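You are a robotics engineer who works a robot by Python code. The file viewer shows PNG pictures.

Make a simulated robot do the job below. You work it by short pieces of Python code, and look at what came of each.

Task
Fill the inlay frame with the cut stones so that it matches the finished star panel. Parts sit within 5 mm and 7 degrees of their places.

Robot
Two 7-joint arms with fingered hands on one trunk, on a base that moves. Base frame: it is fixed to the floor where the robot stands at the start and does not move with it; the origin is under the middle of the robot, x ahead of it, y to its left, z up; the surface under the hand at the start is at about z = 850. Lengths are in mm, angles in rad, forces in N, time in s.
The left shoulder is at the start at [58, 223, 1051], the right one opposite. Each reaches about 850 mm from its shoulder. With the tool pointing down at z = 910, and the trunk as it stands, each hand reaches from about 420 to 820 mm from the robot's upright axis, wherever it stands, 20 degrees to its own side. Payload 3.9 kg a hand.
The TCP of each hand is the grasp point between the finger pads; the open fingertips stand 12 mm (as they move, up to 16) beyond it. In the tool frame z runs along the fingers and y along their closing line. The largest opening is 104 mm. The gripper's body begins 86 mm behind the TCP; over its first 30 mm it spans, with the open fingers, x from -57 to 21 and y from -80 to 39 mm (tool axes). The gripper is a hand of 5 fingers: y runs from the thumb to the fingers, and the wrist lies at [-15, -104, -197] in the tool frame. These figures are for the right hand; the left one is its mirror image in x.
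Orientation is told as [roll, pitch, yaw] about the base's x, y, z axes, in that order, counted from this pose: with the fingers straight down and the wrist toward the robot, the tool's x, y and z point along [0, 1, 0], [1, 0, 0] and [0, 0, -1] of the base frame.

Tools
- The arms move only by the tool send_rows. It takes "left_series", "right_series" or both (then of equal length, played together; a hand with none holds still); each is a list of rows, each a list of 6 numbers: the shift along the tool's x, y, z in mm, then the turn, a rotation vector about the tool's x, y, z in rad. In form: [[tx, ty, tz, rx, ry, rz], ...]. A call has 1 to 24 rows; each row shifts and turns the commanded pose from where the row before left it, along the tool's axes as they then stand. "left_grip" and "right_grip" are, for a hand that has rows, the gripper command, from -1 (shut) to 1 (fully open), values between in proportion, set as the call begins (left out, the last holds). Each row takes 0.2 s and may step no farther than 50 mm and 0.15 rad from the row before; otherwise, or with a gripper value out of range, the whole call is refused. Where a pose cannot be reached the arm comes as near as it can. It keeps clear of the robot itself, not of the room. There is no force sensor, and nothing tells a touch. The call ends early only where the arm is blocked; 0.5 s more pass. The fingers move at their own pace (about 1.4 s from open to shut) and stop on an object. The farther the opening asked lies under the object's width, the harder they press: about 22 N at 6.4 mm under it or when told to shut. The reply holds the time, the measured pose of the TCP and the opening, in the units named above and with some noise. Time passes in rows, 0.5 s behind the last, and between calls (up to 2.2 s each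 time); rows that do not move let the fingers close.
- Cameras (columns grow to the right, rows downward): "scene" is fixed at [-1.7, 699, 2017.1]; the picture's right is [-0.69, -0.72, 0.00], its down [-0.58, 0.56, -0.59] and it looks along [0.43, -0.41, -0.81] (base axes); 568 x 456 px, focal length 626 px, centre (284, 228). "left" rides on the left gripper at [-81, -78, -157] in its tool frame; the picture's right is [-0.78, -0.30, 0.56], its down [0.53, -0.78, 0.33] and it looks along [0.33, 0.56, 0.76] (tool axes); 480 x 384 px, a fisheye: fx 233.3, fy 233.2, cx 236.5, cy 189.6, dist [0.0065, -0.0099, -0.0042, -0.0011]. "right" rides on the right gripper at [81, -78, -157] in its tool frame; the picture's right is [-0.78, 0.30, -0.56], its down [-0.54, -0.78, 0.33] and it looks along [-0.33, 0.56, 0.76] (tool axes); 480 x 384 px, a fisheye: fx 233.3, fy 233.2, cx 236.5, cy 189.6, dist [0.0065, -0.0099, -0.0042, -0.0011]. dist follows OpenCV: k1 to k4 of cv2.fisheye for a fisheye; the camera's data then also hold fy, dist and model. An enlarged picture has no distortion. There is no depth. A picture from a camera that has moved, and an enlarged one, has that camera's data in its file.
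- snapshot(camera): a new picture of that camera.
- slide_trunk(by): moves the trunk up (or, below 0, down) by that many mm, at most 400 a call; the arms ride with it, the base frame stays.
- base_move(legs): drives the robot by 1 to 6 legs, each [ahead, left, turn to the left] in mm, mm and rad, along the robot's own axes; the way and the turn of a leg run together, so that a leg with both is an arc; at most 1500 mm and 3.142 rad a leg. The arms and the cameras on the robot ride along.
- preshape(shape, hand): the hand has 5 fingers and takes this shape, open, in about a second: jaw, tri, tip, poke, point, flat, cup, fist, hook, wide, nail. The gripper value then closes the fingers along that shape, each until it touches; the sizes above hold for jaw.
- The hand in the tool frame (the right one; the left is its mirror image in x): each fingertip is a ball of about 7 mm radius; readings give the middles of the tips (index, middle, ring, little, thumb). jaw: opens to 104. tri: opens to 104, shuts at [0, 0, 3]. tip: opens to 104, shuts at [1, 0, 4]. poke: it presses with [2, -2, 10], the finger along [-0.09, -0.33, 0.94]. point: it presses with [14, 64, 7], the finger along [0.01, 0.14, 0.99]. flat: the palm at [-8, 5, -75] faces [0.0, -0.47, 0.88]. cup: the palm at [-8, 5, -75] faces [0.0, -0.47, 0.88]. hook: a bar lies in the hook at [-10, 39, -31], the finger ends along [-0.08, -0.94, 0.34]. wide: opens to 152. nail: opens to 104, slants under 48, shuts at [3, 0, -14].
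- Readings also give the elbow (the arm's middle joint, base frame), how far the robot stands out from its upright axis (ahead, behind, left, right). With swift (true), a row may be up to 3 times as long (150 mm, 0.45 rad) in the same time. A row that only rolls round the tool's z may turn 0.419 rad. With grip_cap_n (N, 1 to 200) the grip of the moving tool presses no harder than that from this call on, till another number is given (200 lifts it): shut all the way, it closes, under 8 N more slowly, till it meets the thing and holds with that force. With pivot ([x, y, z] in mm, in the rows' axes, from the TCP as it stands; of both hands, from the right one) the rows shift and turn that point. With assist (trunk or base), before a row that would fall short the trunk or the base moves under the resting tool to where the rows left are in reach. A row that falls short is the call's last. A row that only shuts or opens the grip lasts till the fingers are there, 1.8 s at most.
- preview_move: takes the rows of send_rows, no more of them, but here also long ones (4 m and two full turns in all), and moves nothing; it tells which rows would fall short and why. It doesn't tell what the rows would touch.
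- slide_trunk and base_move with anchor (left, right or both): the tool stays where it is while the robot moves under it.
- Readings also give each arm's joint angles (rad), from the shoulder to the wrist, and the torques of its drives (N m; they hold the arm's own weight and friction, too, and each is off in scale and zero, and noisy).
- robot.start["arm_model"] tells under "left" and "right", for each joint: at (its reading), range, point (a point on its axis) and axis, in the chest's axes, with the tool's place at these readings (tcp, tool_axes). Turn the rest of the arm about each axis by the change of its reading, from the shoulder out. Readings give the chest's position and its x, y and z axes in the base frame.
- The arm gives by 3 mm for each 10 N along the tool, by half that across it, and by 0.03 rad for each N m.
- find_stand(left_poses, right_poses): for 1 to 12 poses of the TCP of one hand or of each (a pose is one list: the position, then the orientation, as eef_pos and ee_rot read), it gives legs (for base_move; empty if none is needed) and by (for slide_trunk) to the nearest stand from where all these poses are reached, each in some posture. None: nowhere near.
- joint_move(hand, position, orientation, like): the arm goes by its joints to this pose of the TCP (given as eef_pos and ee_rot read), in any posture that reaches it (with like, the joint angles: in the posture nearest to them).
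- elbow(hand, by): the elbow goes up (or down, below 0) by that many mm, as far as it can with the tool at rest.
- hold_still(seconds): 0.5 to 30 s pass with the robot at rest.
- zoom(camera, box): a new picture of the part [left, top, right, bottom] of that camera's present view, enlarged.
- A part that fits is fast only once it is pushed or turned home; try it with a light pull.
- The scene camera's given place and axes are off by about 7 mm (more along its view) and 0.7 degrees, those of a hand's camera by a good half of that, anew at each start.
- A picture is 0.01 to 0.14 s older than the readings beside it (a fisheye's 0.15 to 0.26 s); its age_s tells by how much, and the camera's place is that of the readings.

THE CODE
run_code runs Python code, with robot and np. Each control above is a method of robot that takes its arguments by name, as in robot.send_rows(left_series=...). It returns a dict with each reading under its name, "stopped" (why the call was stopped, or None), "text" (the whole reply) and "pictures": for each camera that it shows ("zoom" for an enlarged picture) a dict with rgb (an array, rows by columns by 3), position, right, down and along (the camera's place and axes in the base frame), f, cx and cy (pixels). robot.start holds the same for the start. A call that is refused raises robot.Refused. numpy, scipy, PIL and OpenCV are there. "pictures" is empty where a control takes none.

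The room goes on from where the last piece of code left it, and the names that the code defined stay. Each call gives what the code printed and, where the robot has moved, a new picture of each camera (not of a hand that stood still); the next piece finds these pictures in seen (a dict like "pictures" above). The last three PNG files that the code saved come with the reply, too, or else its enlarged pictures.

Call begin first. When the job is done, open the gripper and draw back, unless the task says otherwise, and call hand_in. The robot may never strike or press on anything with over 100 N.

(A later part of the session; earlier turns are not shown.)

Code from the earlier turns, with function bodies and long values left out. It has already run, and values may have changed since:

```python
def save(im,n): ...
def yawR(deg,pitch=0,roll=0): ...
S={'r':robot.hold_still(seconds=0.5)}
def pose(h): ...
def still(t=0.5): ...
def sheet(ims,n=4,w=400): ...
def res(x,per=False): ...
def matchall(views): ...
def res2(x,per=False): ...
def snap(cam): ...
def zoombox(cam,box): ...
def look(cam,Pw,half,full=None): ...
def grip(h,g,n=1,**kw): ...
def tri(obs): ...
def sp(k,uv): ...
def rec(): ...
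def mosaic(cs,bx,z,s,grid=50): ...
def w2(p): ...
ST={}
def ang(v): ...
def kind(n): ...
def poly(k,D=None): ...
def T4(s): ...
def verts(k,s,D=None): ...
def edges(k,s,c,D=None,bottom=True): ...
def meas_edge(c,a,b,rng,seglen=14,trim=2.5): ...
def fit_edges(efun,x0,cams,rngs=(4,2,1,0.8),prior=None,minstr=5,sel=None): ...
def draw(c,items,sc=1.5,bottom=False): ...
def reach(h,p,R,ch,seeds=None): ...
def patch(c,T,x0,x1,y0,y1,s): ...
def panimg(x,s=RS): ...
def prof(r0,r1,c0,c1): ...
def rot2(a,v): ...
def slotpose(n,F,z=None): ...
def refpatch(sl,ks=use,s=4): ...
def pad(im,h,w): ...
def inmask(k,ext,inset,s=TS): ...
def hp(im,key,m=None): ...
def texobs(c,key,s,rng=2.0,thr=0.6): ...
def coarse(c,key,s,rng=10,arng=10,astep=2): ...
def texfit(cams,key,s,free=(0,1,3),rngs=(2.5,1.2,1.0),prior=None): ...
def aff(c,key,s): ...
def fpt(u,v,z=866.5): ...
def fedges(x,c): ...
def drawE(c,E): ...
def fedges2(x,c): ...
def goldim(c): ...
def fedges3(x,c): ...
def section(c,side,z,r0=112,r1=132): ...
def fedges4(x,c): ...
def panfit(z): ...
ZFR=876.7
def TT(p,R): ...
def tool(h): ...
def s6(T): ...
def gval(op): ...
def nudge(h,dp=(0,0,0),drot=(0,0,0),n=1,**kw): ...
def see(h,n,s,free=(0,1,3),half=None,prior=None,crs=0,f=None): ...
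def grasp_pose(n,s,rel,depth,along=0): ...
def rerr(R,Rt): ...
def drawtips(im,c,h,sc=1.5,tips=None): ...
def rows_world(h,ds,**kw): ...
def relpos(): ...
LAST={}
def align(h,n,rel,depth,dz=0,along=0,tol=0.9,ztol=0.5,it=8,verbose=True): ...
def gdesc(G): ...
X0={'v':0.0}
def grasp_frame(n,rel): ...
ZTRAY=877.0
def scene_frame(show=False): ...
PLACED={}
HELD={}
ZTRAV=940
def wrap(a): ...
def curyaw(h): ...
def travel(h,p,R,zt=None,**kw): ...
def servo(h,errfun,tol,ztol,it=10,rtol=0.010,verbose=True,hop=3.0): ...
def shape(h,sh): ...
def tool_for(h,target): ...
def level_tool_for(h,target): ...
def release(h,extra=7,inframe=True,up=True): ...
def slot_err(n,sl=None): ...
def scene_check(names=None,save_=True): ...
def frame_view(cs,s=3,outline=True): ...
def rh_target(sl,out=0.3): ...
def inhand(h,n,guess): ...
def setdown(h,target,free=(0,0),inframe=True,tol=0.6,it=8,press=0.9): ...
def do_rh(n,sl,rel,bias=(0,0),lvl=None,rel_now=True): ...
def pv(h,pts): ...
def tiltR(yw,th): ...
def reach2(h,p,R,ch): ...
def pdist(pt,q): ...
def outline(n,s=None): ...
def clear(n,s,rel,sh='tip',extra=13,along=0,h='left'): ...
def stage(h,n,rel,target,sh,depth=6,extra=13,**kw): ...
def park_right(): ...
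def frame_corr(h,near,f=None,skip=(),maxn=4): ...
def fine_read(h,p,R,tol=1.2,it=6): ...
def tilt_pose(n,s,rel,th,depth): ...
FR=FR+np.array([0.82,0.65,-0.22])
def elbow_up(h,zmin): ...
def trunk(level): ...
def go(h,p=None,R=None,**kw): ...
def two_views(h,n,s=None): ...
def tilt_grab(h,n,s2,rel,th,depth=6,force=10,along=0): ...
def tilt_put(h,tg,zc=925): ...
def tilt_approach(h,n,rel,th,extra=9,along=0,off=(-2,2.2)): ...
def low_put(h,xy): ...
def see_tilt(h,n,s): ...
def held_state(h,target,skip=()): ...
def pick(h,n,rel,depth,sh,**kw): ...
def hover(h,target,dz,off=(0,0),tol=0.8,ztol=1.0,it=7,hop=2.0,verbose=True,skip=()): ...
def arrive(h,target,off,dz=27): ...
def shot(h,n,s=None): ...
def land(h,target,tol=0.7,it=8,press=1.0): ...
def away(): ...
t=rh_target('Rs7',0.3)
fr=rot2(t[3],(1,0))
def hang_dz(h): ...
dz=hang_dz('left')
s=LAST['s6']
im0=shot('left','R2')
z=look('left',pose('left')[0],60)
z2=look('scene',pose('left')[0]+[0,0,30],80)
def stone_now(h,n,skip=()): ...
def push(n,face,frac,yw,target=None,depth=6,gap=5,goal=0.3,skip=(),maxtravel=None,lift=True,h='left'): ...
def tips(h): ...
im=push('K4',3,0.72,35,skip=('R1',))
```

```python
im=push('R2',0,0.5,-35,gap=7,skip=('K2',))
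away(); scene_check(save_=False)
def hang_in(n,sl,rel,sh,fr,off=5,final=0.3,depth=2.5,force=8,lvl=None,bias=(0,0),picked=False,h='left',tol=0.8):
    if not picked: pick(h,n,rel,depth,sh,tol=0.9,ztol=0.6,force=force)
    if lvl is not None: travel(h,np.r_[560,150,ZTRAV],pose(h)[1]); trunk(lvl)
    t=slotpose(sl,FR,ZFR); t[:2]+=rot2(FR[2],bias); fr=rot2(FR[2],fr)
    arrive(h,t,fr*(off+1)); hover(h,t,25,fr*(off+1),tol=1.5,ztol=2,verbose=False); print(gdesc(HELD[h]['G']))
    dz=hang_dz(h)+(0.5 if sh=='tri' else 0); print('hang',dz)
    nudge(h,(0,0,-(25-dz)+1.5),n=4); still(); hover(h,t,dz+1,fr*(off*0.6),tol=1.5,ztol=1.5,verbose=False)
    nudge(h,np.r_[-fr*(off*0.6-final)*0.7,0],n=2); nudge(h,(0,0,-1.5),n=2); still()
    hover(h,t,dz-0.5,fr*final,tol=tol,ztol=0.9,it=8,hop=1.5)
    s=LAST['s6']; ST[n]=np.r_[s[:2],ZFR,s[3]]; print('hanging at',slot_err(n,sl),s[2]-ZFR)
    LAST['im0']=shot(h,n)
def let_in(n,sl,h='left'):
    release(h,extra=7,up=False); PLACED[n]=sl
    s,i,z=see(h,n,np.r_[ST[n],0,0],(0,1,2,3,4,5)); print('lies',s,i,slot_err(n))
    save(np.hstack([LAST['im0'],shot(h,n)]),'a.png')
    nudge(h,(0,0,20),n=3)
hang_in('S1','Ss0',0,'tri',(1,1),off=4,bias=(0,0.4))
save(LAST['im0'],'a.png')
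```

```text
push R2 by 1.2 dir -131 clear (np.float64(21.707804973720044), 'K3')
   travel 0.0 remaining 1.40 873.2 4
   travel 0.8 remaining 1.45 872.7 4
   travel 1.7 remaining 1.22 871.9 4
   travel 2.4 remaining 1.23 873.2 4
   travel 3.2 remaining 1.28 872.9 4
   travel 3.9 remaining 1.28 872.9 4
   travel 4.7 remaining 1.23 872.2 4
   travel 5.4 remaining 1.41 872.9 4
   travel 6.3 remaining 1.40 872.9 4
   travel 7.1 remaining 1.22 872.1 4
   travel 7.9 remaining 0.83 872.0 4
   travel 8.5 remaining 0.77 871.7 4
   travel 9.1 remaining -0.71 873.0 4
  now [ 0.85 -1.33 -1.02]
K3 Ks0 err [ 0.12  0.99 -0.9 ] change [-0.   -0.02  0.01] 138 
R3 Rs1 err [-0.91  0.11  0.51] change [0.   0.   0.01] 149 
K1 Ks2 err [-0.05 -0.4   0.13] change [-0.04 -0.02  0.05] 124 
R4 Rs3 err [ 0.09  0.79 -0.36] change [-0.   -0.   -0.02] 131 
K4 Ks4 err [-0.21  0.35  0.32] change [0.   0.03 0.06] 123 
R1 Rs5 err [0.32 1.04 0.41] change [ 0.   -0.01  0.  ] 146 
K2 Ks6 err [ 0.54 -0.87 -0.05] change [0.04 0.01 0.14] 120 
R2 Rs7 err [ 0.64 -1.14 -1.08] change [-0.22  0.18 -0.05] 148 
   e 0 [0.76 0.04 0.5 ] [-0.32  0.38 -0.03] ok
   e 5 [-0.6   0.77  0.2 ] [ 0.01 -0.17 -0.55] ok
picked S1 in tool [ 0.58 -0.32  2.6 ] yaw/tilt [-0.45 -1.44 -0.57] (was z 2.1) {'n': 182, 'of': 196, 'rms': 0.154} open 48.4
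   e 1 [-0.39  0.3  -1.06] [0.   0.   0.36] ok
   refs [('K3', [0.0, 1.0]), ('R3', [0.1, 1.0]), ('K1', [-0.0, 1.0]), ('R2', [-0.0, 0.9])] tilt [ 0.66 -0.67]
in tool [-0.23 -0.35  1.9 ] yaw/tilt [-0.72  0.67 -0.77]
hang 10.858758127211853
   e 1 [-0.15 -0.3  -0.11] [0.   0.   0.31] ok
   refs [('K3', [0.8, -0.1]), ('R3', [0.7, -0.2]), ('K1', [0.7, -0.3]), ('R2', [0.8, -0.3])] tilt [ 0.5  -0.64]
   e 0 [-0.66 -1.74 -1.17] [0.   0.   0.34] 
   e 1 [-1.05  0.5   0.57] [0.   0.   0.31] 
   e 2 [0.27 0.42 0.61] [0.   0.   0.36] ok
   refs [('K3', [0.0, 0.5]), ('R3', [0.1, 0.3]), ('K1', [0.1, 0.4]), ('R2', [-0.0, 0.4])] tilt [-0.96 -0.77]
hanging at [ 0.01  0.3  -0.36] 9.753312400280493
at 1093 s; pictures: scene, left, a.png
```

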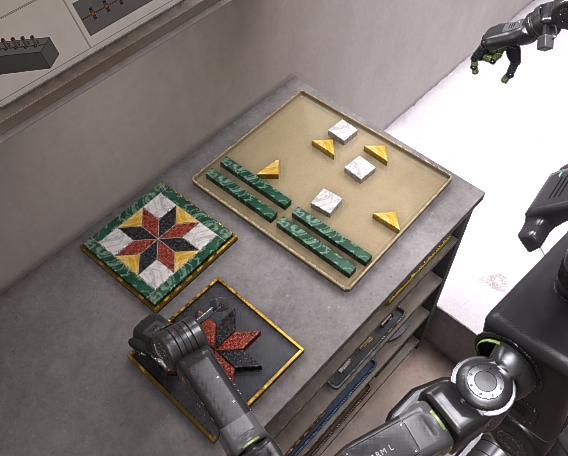

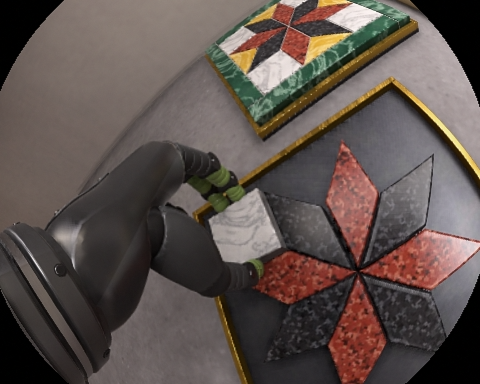

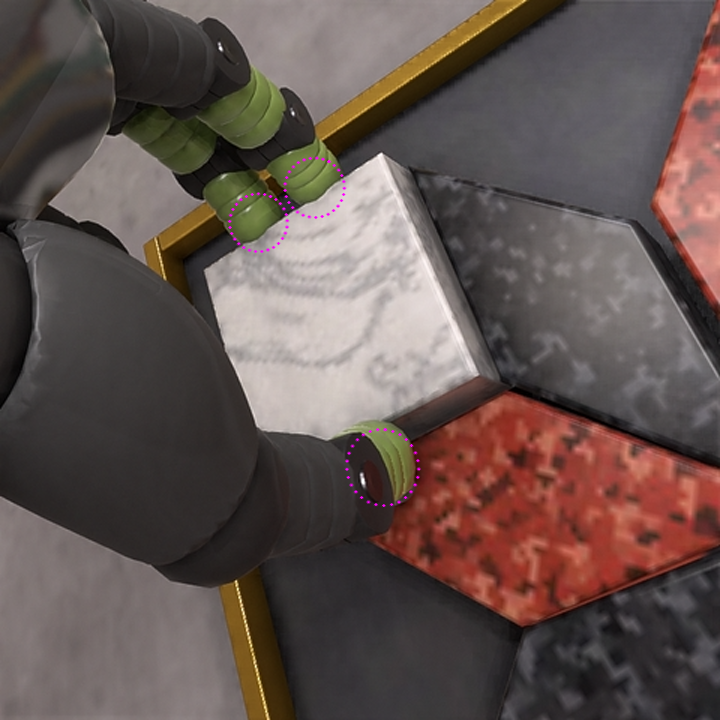

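```python
let_in('S1','Ss0'); away(); scene_check()
```

```text
released S1 moved [ 1.91 -0.03  0.    0.68] {'n': 202, 'of': 215, 'rms': 0.188} [('K3', [0.1, 0.4]), ('R3', [0.1, 0.2]), ('R2', [0.1, 0.3]), ('K1', [0.1, 0.3])]
lies [549.89 509.   876.51   3.66  -0.86  -0.16] {'n': 196, 'of': 215, 'rms': 0.16} [1.91 0.16 0.32]
K3 Ks0 err [ 0.12  1.   -0.91] change [ 0.    0.01 -0.01] 140 
R3 Rs1 err [-0.96  0.07  0.51] change [-0.05 -0.04 -0.01] 153 
K1 Ks2 err [-0.   -0.38  0.08] change [ 0.04  0.02 -0.05] 137 
R4 Rs3 err [ 0.1   0.79 -0.33] change [ 0.   -0.    0.02] 134 
K4 Ks4 err [-0.21  0.33  0.26] change [ 0.   -0.02 -0.07] 127 
R1 Rs5 err [0.32 1.04 0.39] change [-0.    0.01 -0.01] 145 
K2 Ks6 err [ 0.51 -0.88 -0.18] change [-0.04 -0.01 -0.12] 124 
R2 Rs7 err [ 0.64 -1.14 -1.08] change [-0. -0. -0.] 147 
S1 Ss0 err [1.77 0.01 0.35] change [-0.13 -0.16  0.03] 188
at 1104 s; pictures: scene, left, a.png, frame.png
```

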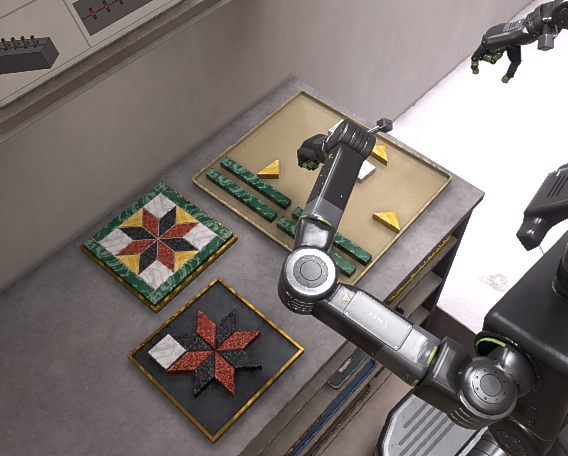

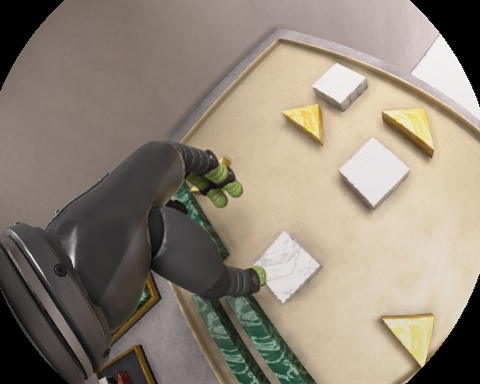

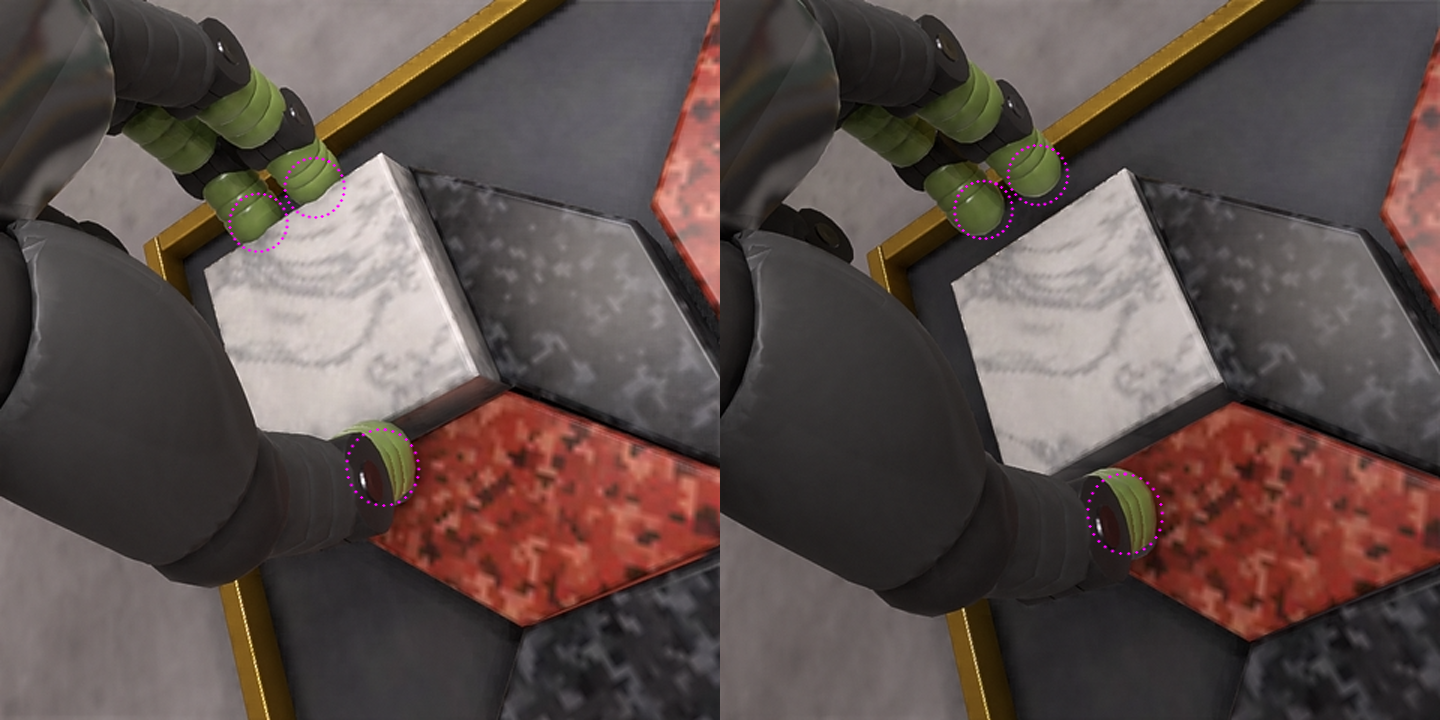

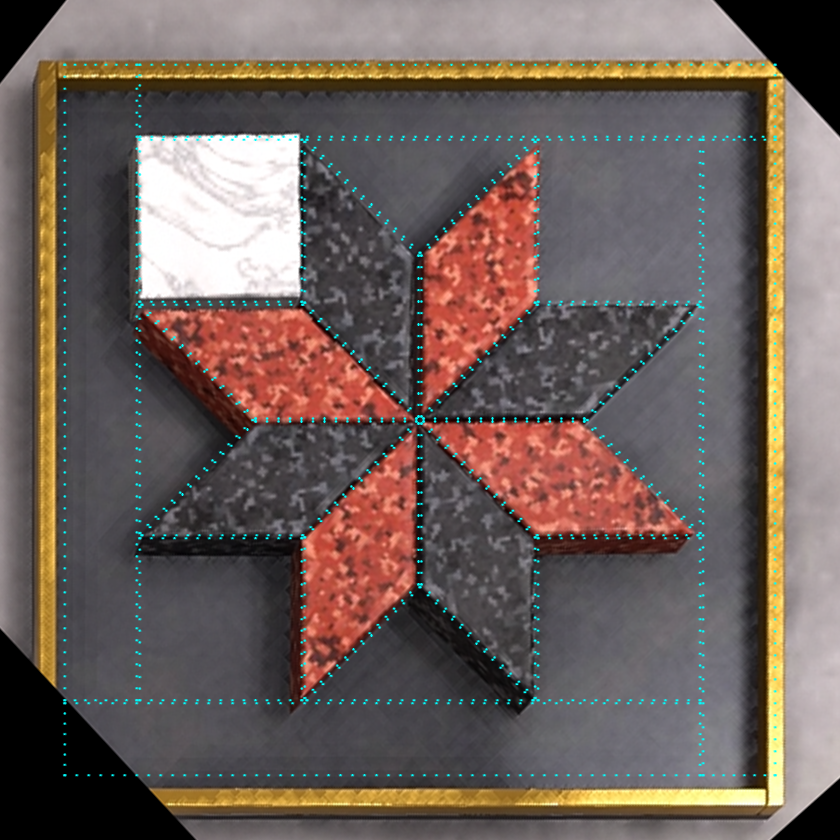

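```python
hang_in('S3','Ss1',-90,'tri',(-1,1),off=4,bias=(-0.6,0.5))
let_in('S3','Ss1'); away(); scene_check(save_=False)
hang_in('S4','Ss2',180,'tri',(-1,-1),off=4,bias=(-0.5,0.2))
let_in('S4','Ss2'); away(); scene_check()
```

```text
e 0 [ 0.29 -0.74  1.3 ] [ 0.08 -0.1  -0.03] ok
   e 3 [-0.78 -0.    0.4 ] [ 0.08 -0.1  -0.03] ok
picked S3 in tool [-0.63 -2.32 -0.9 ] yaw/tilt [89.63 -0.46  0.57] (was z 0.6) {'n': 143, 'of': 185, 'rms': 0.167} open 47.9
   e 2 [ 0.07 -0.62 -0.33] [ 0.    0.   -0.28] ok
   refs [('R4', [0.6, -0.8]), ('K1', [0.8, -0.7]), ('R3', [0.8, -0.7]), ('K4', [0.7, -1.0])] tilt [ 0.8  -0.14]
in tool [-1.92 -0.98  1.1 ] yaw/tilt [90.33  0.62 -0.19]
hang 10.737358093423177
   e 1 [ 1.21 -0.24 -0.76] [0.   0.   0.64] ok
   refs [('R4', [0.5, 0.1]), ('K1', [0.5, 0.1]), ('R3', [0.6, 0.1]), ('K4', [0.5, 0.0])] tilt [0.47 0.02]
   e 0 [ 1.91 -0.82 -1.86] [0.   0.   0.52] 
   e 1 [-0.38  0.67 -0.53] [0.   0.   1.01] 
   e 2 [-0.37 -0.61  0.37] [0.   0.   0.53] ok
   refs [('R4', [0.6, 0.8]), ('K1', [0.5, 0.8]), ('R3', [0.6, 0.8]), ('K4', [0.5, 0.8])] tilt [ 0.86 -0.29]
hanging at [-0.49  1.38 -0.53] 9.865005225623577
released S3 moved [-1.87  2.96  0.    0.52] {'n': 155, 'of': 187, 'rms': 0.173} [('K1', [0.5, 1.2]), ('R4', [0.6, 1.1]), ('R3', [0.6, 1.0]), ('K4', [0.7, 1.1])]
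lies [413.62 505.83 876.43  93.52   0.16   0.04] {'n': 150, 'of': 187, 'rms': 0.161} [-2.18  4.46 -0.  ]
K3 Ks0 err [ 0.12  0.98 -0.95] change [-0.   -0.02 -0.04] 135 
R3 Rs1 err [-0.96  0.07  0.5 ] change [-0.   -0.   -0.01] 150 
K1 Ks2 err [-0.1  -0.27  0.1 ] change [-0.11  0.11  0.02] 110 
R4 Rs3 err [ 0.09  0.79 -0.37] change [-0.   -0.   -0.03] 129 
K4 Ks4 err [-0.22  0.35  0.36] change [-0.01  0.02  0.1 ] 121 
R1 Rs5 err [0.33 1.04 0.43] change [ 0.   -0.    0.04] 147 
K2 Ks6 err [ 0.53 -0.87 -0.18] change [ 0.02  0.01 -0.01] 129 
R2 Rs7 err [ 0.63 -1.15 -1.09] change [-0.01 -0.01 -0.01] 144 
S1 Ss0 err [1.88 0.   0.37] change [0.11 0.01 0.02] 179 
S3 Ss1 err [-2.27  4.5   0.01] change [-0.1   0.04  0.02] 179 
   e 1 [-0.19 -0.39 -1.1 ] [-0.11 -0.06  0.07] ok
   e 3 [ 0.07  0.06 -0.5 ] [-0.11 -0.06 -0.  ] ok
picked S4 in tool [-0.58 -0.96  1.51] yaw/tilt [-179.87    0.36   -0.51] (was z 1.5) {'n': 144, 'of': 179, 'rms': 0.165} open 48.0
   e 1 [-0.34  1.27  0.23] [ 0.    0.   -0.12] ok
   refs [('R1', [-0.8, 0.6]), ('K2', [-0.8, 0.6]), ('S3', [-0.9, 0.8])] tilt [ 0.49 -0.64]
in tool [ 0.59 -2.17  2.56] yaw/tilt [-179.38    0.68   -0.9 ]
hang 9.266985586205863
   e 2 [ 0.46 -1.06 -0.18] [ 0.    0.   -0.02] ok
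   refs [('R1', [-1.0, -0.9]), ('K2', [-1.2, -0.7]), ('S3', [-0.8, -1.6])] tilt [ 0.3  -1.03]
   e 0 [ 1.37  0.73 -1.16] [ 0.    0.   -1.27] 
   e 1 [ 0.35 -0.66 -0.2 ] [0.   0.   0.93] 
   e 2 [0.37 0.25 0.47] [0.   0.   0.42] ok
   refs [('R1', [-0.8, 0.3]), ('K2', [-0.5, 0.5]), ('S3', [-0.8, 0.4])] tilt [ 1.44 -1.86]
hanging at [-1.18 -0.33 -0.42] 8.300644422595951
released S4 moved [-1.08  0.79  0.   -1.05] {'n': 143, 'of': 203, 'rms': 0.172} [('R1', [-0.7, -1.4]), ('K2', [-1.5, -1.1]), ('S3', [-1.3, -1.4])]
lies [ 420.14  367.14  875.94 -177.98    0.49   -0.31] {'n': 150, 'of': 199, 'rms': 0.161} [-2.22  0.53 -1.47]
K3 Ks0 err [ 0.12  1.   -0.91] change [0.   0.02 0.04] 138 
R3 Rs1 err [-0.96  0.07  0.51] change [0.   0.   0.01] 153 
K1 Ks2 err [-0.07 -0.25  0.1 ] change [0.04 0.01 0.  ] 139 
R4 Rs3 err [ 0.1   0.79 -0.35] change [ 0.01 -0.    0.02] 131 
K4 Ks4 err [-0.21  0.45  0.05] change [ 0.01  0.1  -0.31] 128 
R1 Rs5 err [1.17 0.96 0.37] change [ 0.85 -0.03 -0.06] 147 
K2 Ks6 err [ 0.51 -0.88 -0.19] change [-0.02 -0.01 -0.01] 124 
R2 Rs7 err [ 0.64 -1.14 -1.08] change [0.01 0.01 0.  ] 147 
S1 Ss0 err [1.88 0.   0.34] change [ 0.   -0.   -0.03] 181 
S3 Ss1 err [-2.28  4.5   0.03] change [-0.01  0.    0.01] 184 
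S4 Ss2 err [-2.09  0.37 -1.45] change [ 0.14 -0.15  0.02] 161
at 1199 s; pictures: scene, a.png, frame.png
```

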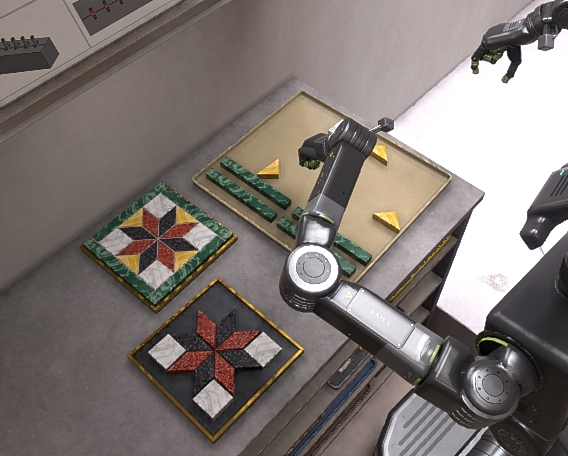

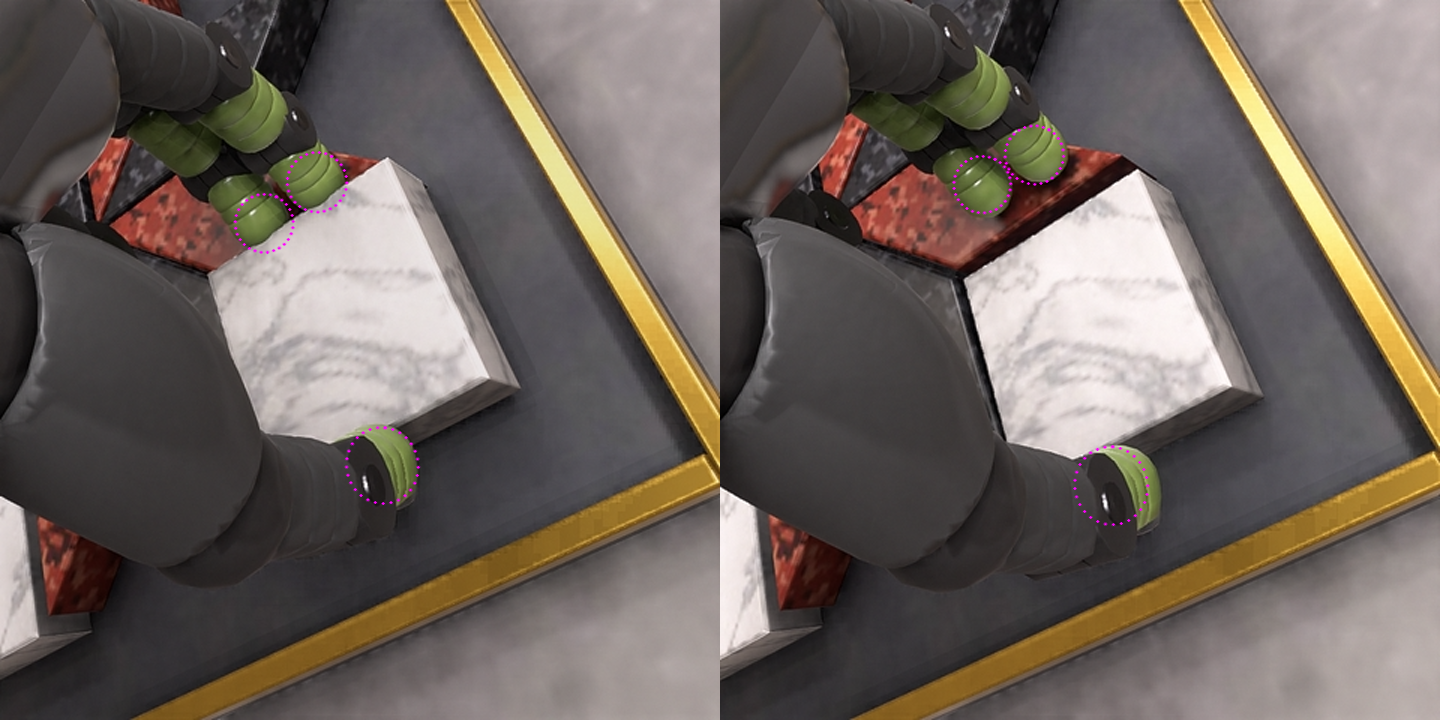

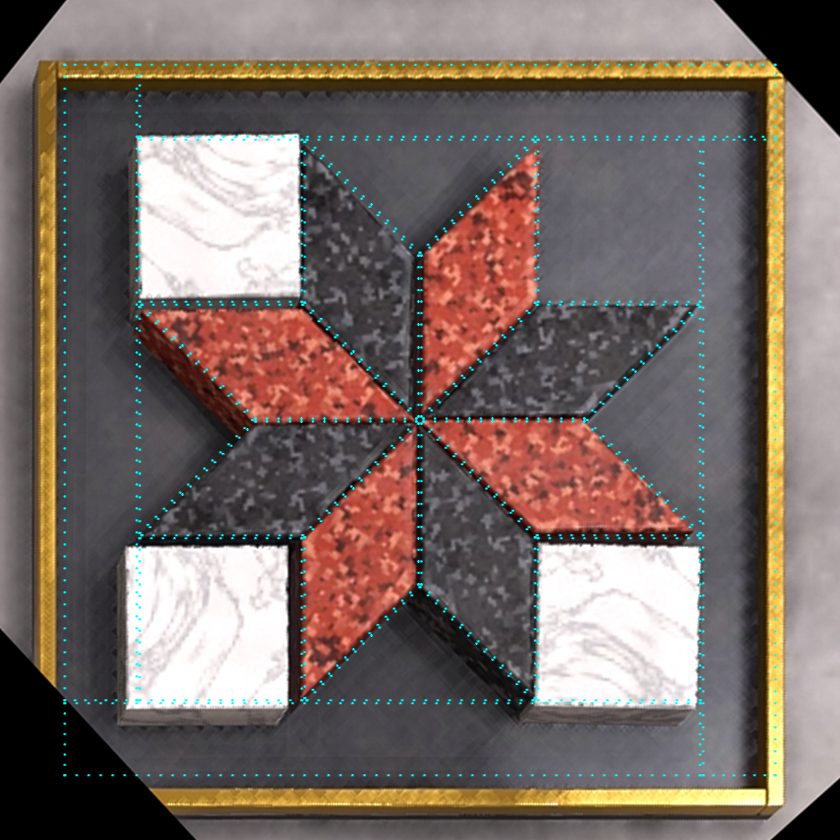

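```python
shape('left','poke')
ims=[]
ims.append(push('S3',0,0.5,3.5,goal=0.8,skip=('R4',),gap=6))
ims.append(push('S3',1,0.5,50,goal=0.6,skip=('K1',),gap=6))
ims.append(push('S4',0,0.35,50,goal=0.4,skip=('R1',),gap=6))
ims.append(push('S1',0,0.5,-35,goal=0.5,skip=('R3',),gap=6))
ims.append(push('R2',3,0.6,70,goal=0.8,skip=(),gap=7))
save(sheet(ims,3,560),'a.png')
away(); scene_check()
```

```text
push S3 by 4.5 dir -86 clear (np.float64(28.374586185106196), 'K1')
   travel 0.0 remaining 4.48 874.9 4
   travel 2.0 remaining 4.69 873.4 4
   travel 4.0 remaining 4.28 872.5 4
   travel 6.0 remaining 3.95 873.9 4
   travel 8.0 remaining 2.37 872.7 4
   travel 9.4 remaining 1.48 871.8 4
   travel 10.3 remaining 0.43 872.5 4
  now [-2.3   0.43 -0.28]
push S3 by 2.3 dir 3 clear (np.float64(24.98018653092419), 'R4')
   travel 0.0 remaining 2.24 873.8 4
   travel 1.3 remaining 2.25 873.0 4
   travel 2.7 remaining -0.40 873.6 4
  now [ 0.41  1.08 -1.12]
push S4 by 1.9 dir 2 clear (np.float64(17.393488329276856), 'K4')
   travel 0.0 remaining 1.95 876.0 4
   travel 1.2 remaining 1.98 875.3 4
   travel 2.4 remaining 1.84 874.7 4
   travel 3.5 remaining 1.92 875.3 4
   travel 4.6 remaining 1.38 874.9 3
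   travel 5.4 remaining 0.07 876.1 4
  now [-0.39 -0.78 -2.15]
push S1 by 1.9 dir -176 clear (np.float64(24.82034650837813), 'K3')
   travel 0.0 remaining 2.12 874.5 4
   travel 1.3 remaining 1.91 876.2 4
   travel 2.4 remaining 1.91 876.0 4
   travel 3.6 remaining 1.91 876.1 4
   travel 4.7 remaining 1.91 873.3 4
   travel 5.9 remaining 2.12 875.7 4
   travel 7.1 remaining 0.96 876.3 4
   travel 7.7 remaining -1.85 876.8 4
  now [-1.85  0.39  1.23]
push R2 by 1.6 dir 92 clear (np.float64(25.383037855629134), 'K2')
Traceback (most recent call last):
  File "code82", line 8, in <module>
    ims.append(push('R2',3,0.6,70,goal=0.8,skip=(),gap=7))
               ~~~~^^^^^^^^^^^^^^^^^^^^^^^^^^^^^^^^^^^^^^
  File "code78", line 16, in push
    s=stone_now(h,n,skip); pc=pose(h)[0]
  File "code78", line 5, in stone_now
    assert i['n']>=12,i
           ^^^^^^^^^^
AssertionError: {'n': 0, 'rms': 9}
at 1272 s; pictures: scene, left, 3358_zoom.png, 3374_zoom.png, 3375_zoom.png
```

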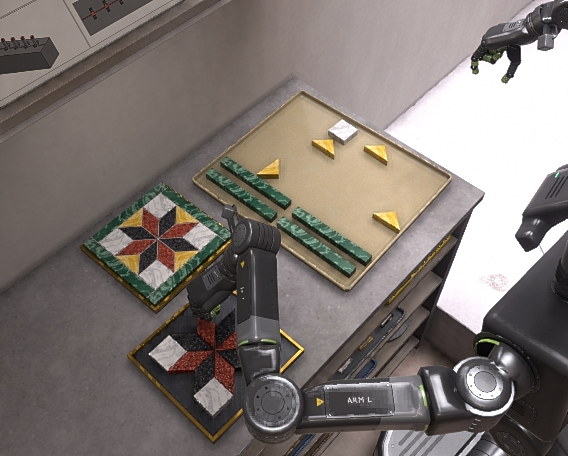

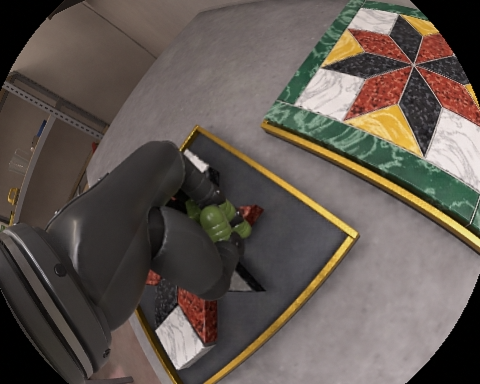

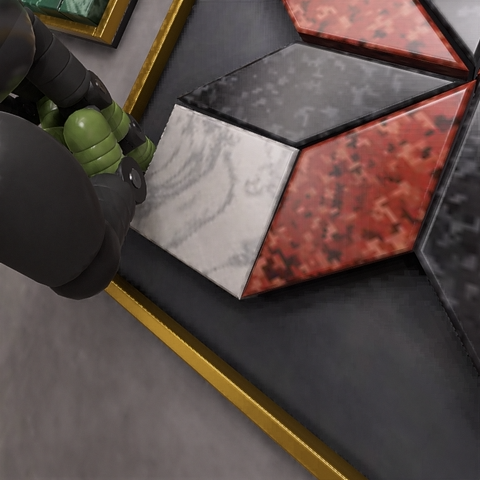

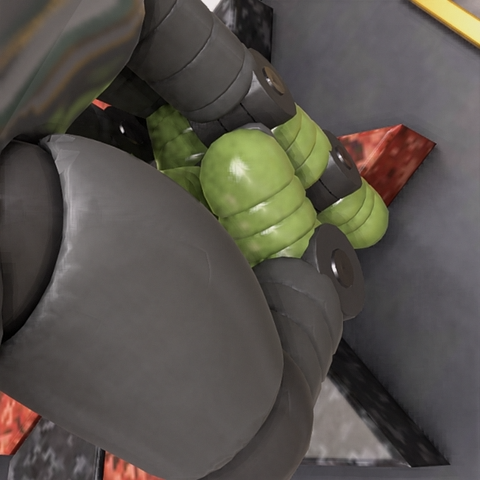

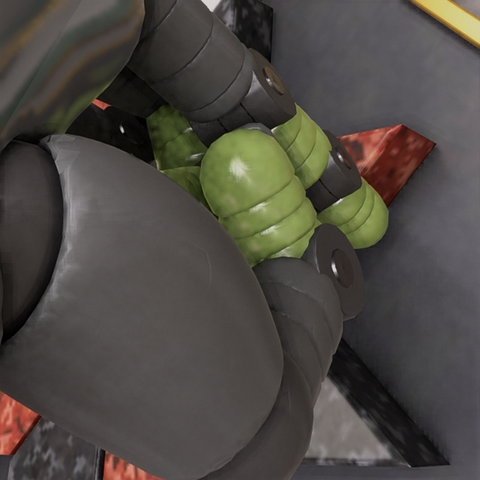

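```python
away(); scene_check()
```

```text
K3 Ks0 err [ 0.12  0.98 -0.96] change [-0.   -0.02 -0.05] 133 
R3 Rs1 err [-0.96  0.07  0.5 ] change [-0.    0.   -0.01] 152 
K1 Ks2 err [-0.1  -0.27  0.11] change [-0.03 -0.02  0.  ] 110 
R4 Rs3 err [ 0.09  0.78 -0.36] change [-0.01 -0.   -0.01] 129 
K4 Ks4 err [-0.21  0.47  0.11] change [-0.    0.02  0.07] 121 
R1 Rs5 err [1.2  0.89 0.36] change [ 0.03 -0.06 -0.  ] 146 
K2 Ks6 err [ 0.53 -0.87 -0.19] change [0.02 0.01 0.  ] 129 
R2 Rs7 err [ 0.64 -1.15 -1.09] change [-0.   -0.01 -0.01] 143 
S1 Ss0 err [-1.9   0.64  1.11] change [-0.07  0.25 -0.13] 179 
S3 Ss1 err [ 0.35  0.96 -1.13] change [-0.04 -0.12 -0.01] 179 
S4 Ss2 err [ 0.31  0.08 -2.27] change [ 0.65  0.9  -0.12] 160
at 1278 s; pictures: scene, left, frame.png
```

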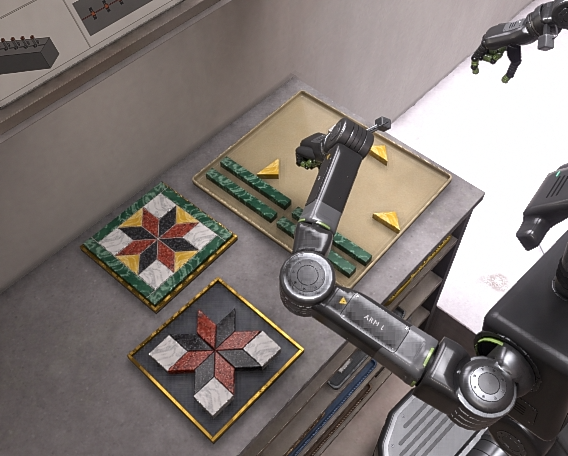

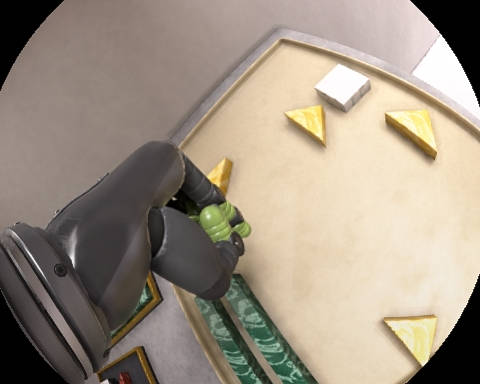

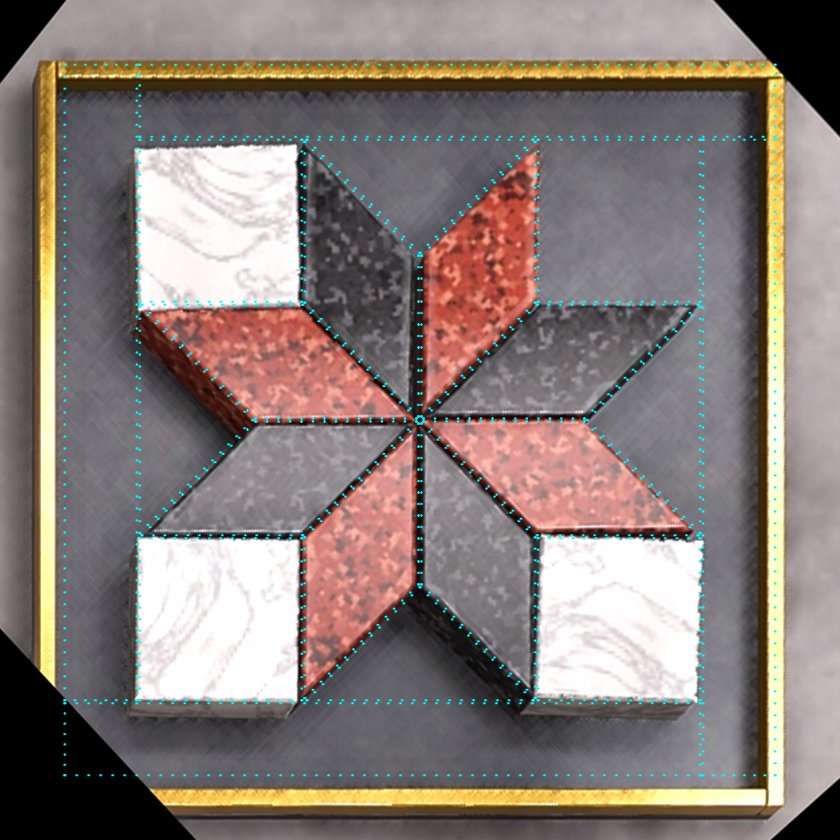

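```python
travel('left',np.r_[540,380,1000],yawR(5))
go('right',(560,-220,960),yawR(20)); shape('right','tri'); X0['h']='right'
for n,rel,th in [('S2',0,0),('T3',180,0),('T3',0,0),('T2',180,-20),('T2',180,-30),('T2',180,-40)]:
    p,R,w=tilt_pose(n,ST[n],rel,th,5); print(n,rel,th,clear(n,ST[n],rel,'tri'),pv('right',[(np.r_[p[:2]-[10,0],930],R),(p+[0,0,22],R),(p,R)])[:150])
```

```text
S2 0 0 ((np.float64(23.9), 'T3'), (np.float64(16.8), 'T2')) every row is in reach
T3 180 0 ((np.float64(68.7), 'S2'), (np.float64(47.0), 'S2')) every row is in reach
T3 0 0 ((np.float64(69.7), 'S2'), (np.float64(47.0), 'S2')) every row is in reach
T2 180 -20 ((np.float64(-6.7), 'S2'), (np.float64(16.8), 'S2')) every row is in reach
T2 180 -30 ((np.float64(-6.7), 'S2'), (np.float64(16.8), 'S2')) every row is in reach
T2 180 -40 ((np.float64(-6.7), 'S2'), (np.float64(16.8), 'S2')) every row is in reach
at 1286 s; pictures: scene, right, left
```

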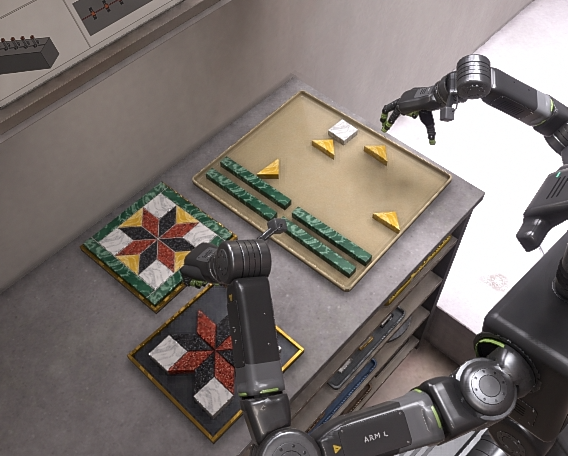

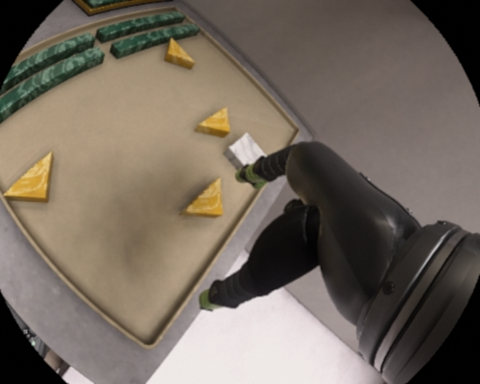

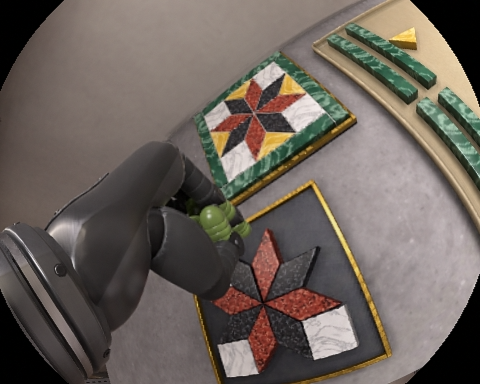

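```python
stage('right','S2',0,(600,-15,-45),'tri')
print(clear('T3',ST['T3'],0,'tri',16))
pick('right','T3',0,6,'tri',tol=1.5,ztol=1.2,extra=18,force=8)
H=HELD['right']; print(tips('right'),S['r']['right_elbow'],S['r']['right_joint angles'])
still(3); s1,G,i=inhand('right','T3',s6(tool('right')@H['G'])); print(gdesc(G),i)
two_views('right','T3',s1)
```

```text
clearance ((np.float64(23.9), 'T3'), (np.float64(16.8), 'T2')) ((np.float64(36.3), 'B4'), (np.float64(38.9), 'B4'))
   e 2 [-1.26 -0.57 -0.7 ] [-0.12  0.17  0.04] ok
   e 3 [0.59 1.69 0.  ] [-0.12  0.17  0.2 ] ok
picked S2 in tool [ 1.7   0.87 -2.95] yaw/tilt [-0.23 -1.53 -0.19] (was z -0.8) {'n': 120, 'of': 177, 'rms': 0.179} open 48.2
arrived in tool [ 0.58  0.58 -1.81] yaw/tilt [-0.11  0.13 -0.18]
   e 0 [ 1.32 -0.18  0.31] [0.   0.   0.05] ok
refs []
released S2 moved [ 1.42  0.74  0.   -0.01] {'n': 129, 'of': 171, 'rms': 0.187} []
((np.float64(82.9), 'T2'), (np.float64(76.4), 'T2'))
   e 1 [-0.19 -1.43 -0.3 ] [ 0.12 -0.11  0.3 ] ok
   e 0 [0.1  0.56 0.5 ] [ 0.12 -0.11  0.27] ok
picked T3 in tool [-3.2   0.28  0.63] yaw/tilt [-1.9  -1.06 -1.45] (was z 1.5) {'n': 64, 'of': 80, 'rms': 0.188} open 27.0
[[8.7, 20.5, 3.8], [-8.4, 21.7, 4.1], [1.4, -20.2, 2.5]] [364.7, -291.3, 1137.8] [2.044, 0.264, -2.039, 1.14, 1.529, -1.799, 2.293]
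in tool [-3.55 -0.18  0.2 ] yaw/tilt [-1.32 -0.97 -1.32] {'n': 68, 'of': 77, 'rms': 0.164}
at 1332 s; pictures: scene, right, a.png
```

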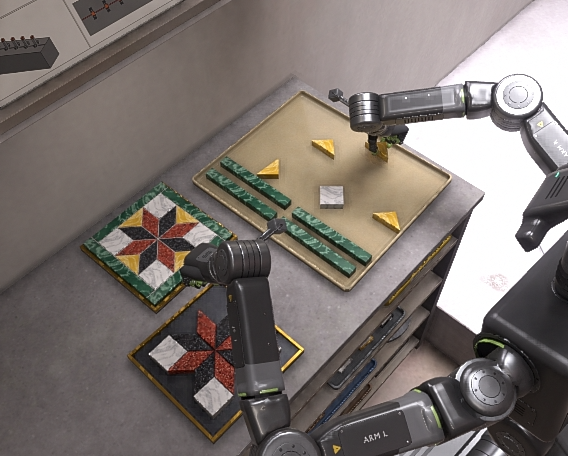

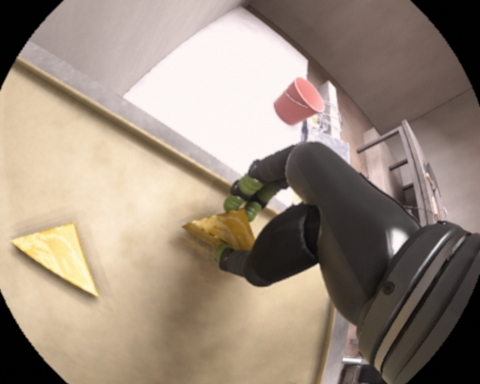

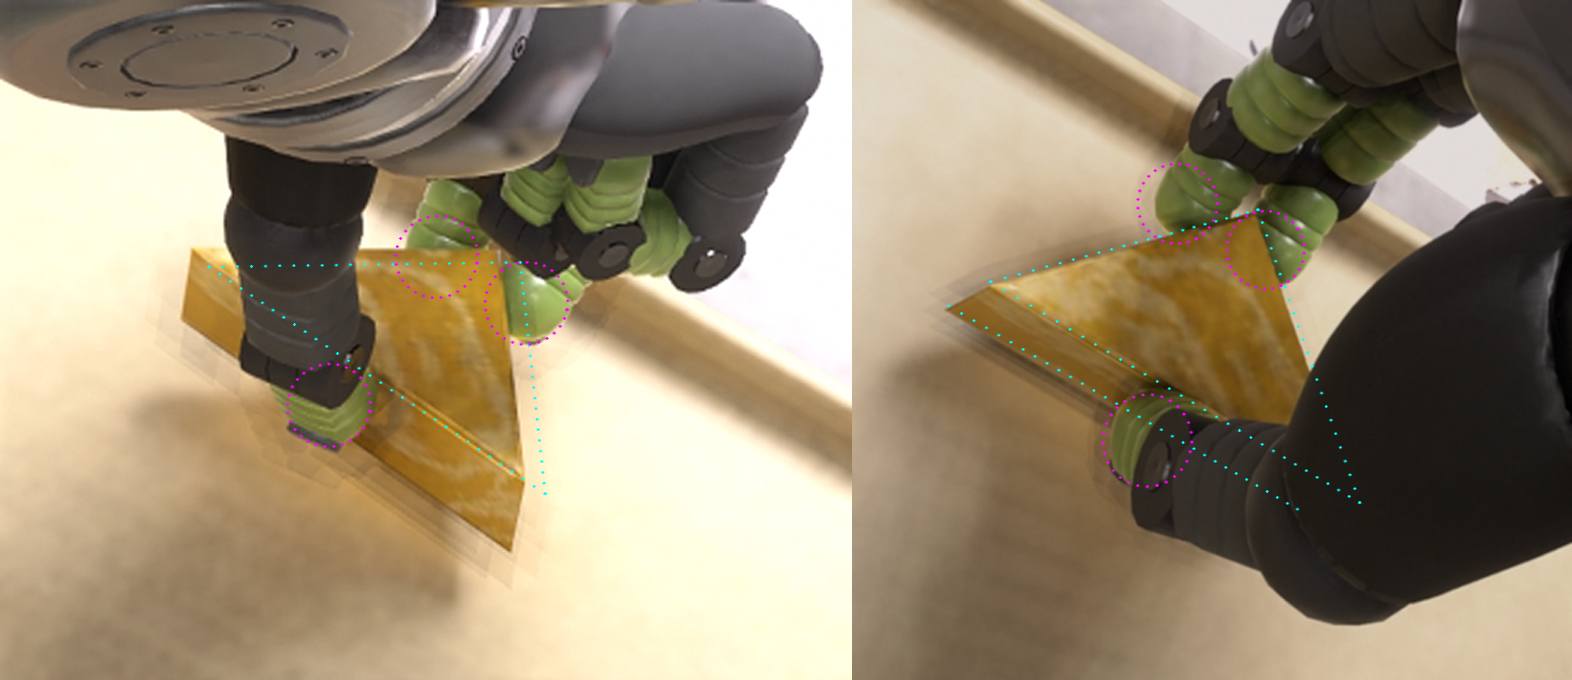

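```python
tg=np.array([535,-150,ZTRAY,-30.]); print(clear('T3',tg,0,'tri',16))
setdown('right',tg,inframe=False,tol=4,press=1.0); release('right',extra=12,inframe=False)
go('right',(600,-170,945),tiltR(60,-10))
print(clear('T2',ST['T2'],180,'tri',12))
s2=tilt_approach('right','T2',180,-18,extra=12,off=(-1,2))
```

```text
((np.float64(59.8), 'T4'), (np.float64(77.8), 'T4'))
arrived in tool [-0.48 -0.62 -1.52] yaw/tilt [-1.13  0.01 -0.9 ]
   e 0 [ 0.59 -1.52 -0.93] [ 0.    0.   -0.08] 
   e 1 [-0.15  0.01 -0.51] [ 0.    0.   -0.37] ok
refs []
released T3 moved [ 0.41  0.21  0.   -0.29] {'n': 67, 'of': 78, 'rms': 0.16} []
((np.float64(89.0), 'T1'), (np.float64(100.1), 'S2'))
[377.4, -290.6, 1068.3] [1.799, 0.262, -1.529, 0.515, 2.155, -1.267, -1.56]
  seen [-1.57  3.81 -0.87 -0.01] 0.8 {'n': 70, 'of': 86, 'rms': 0.172}
at 1356 s; pictures: scene, right, a.png
```

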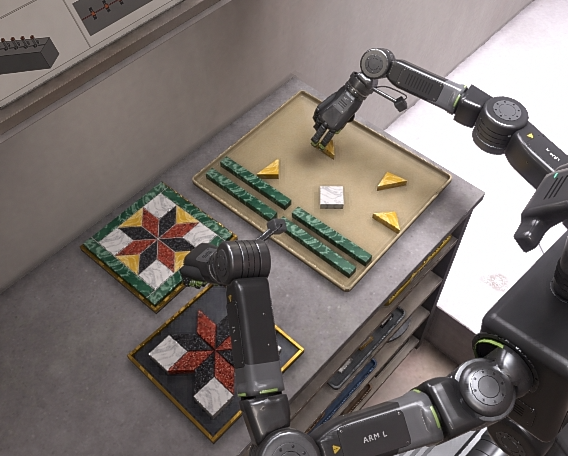

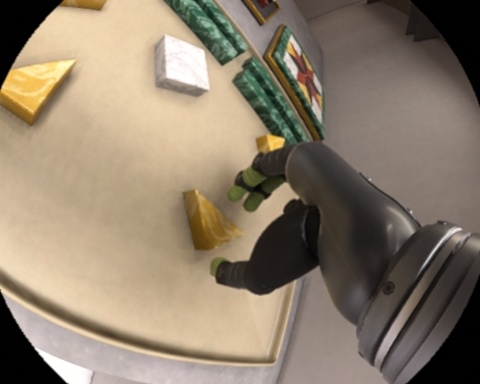

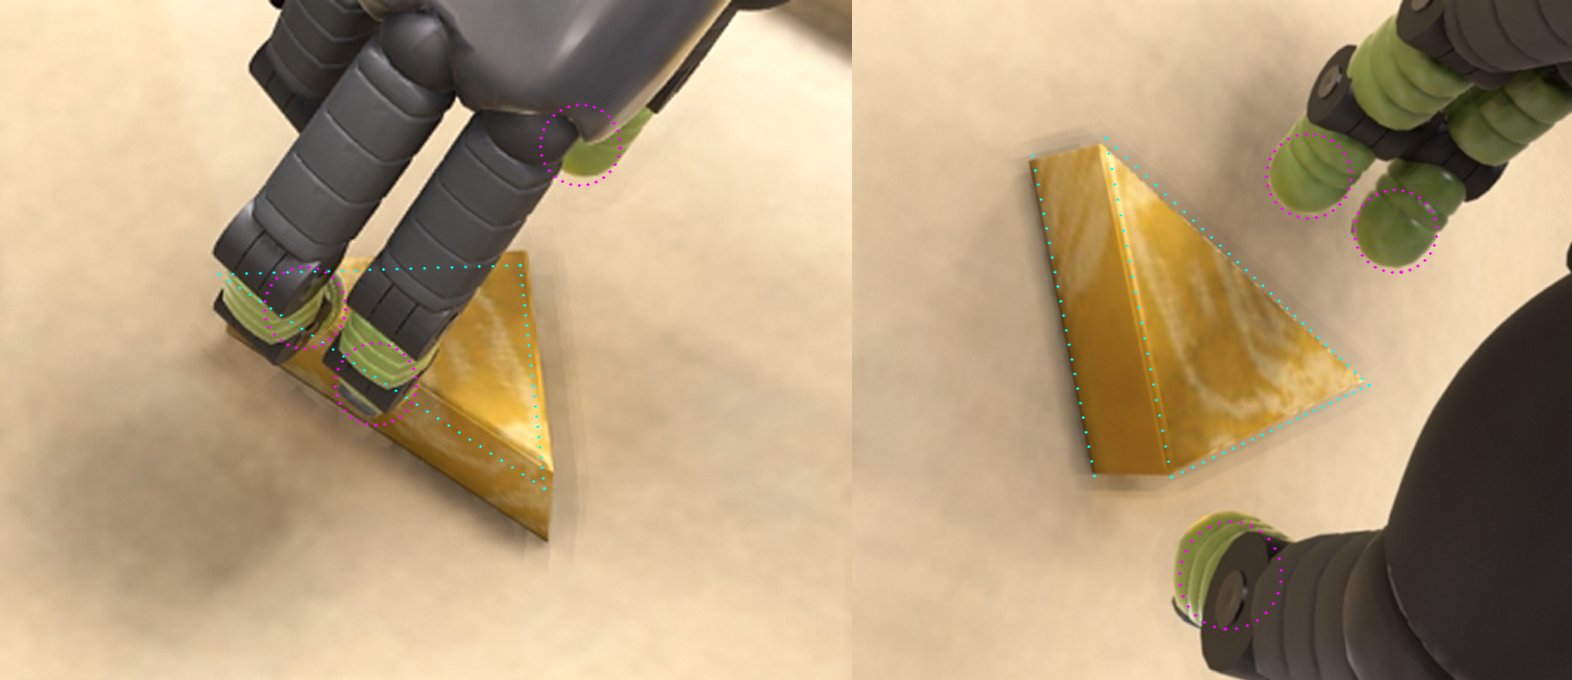

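```python
tilt_grab('right','T2',s2,180,-18,depth=6,force=6)
H=HELD['right']; print(gdesc(H['G'])); still(6)
s1,G,i=inhand('right','T2',s6(tool('right')@H['G'])); print(gdesc(G),i); H['G']=G
low_put('right',(615,-112))
print(gdesc(H['G']))
park_right(); still(); scene_check(['T1','T2','T3','T4','S2'],False)
```

```text
seen [ 1.67 -1.32  0.18 -0.01] 0.74 {'n': 72, 'of': 86, 'rms': 0.166}
   e 0 [ 2.86  0.36 -0.07] [0. 0. 0.] 
  seen [ 1.19 -1.82  0.32 -0.01] 0.77 {'n': 66, 'of': 87, 'rms': 0.168}
   e 1 [-1.71 -1.64  0.97] [0. 0. 0.] 
  seen [ 1.99 -2.55  1.06 -0.01] 0.78 {'n': 70, 'of': 86, 'rms': 0.165}
   e 2 [ 0.98 -1.67  1.4 ] [0. 0. 0.] ok
closed 32.6 [[9.0, 23.0, 3.5], [-8.5, 23.1, 3.6], [-0.3, -25.7, 2.5]] [378.9, -287.5, 1055.5]
lifted [ 724.39 -117.75  883.05  -89.39   -0.29   -2.36] {'n': 73, 'of': 86, 'rms': 0.153} [0.61 3.27 3.3 ]
in tool [-2.53  7.81  0.22] yaw/tilt [177.19  15.65   0.33]
in tool [-12.39  20.54  28.34] yaw/tilt [168.3   22.16 -22.17] {'n': 13, 'of': 17, 'rms': 0.138}
clearance ((np.float64(27.4), 'S2'), (np.float64(35.4), 'T3'))
[315.3, -426.6, 1068.1]
over [ 617.4  -110.12  861.69  -95.73   15.95    0.06] {'n': 13, 'of': 19, 'rms': 0.17}
down [ 617.83 -110.17  877.08  -95.67   16.02   -0.09] {'n': 0, 'rms': 9}
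in tool [-12.39  20.54  28.34] yaw/tilt [168.3   22.16 -22.17]
T1 None err [ 758.96   31.72  876.4  -179.32] change [ 0.01 -0.09 -0.03] 75 
T2 None err [ 617.83 -110.17  877.    -95.67] change [-4.97  1.15  4.  ] 0 NOT SEEN
T3 None err [ 535.19 -149.74  877.    -29.82] change [-0.37  0.06  0.1 ] 71 
T4 None err [461.35 -60.05 876.4  -84.06] change [ 0.01 -0.    0.02] 72 
S2 None err [599.29 -13.99 877.   -45.12] change [-0.81  0.09 -0.06] 164
at 1383 s; pictures: scene, right, a.png
```

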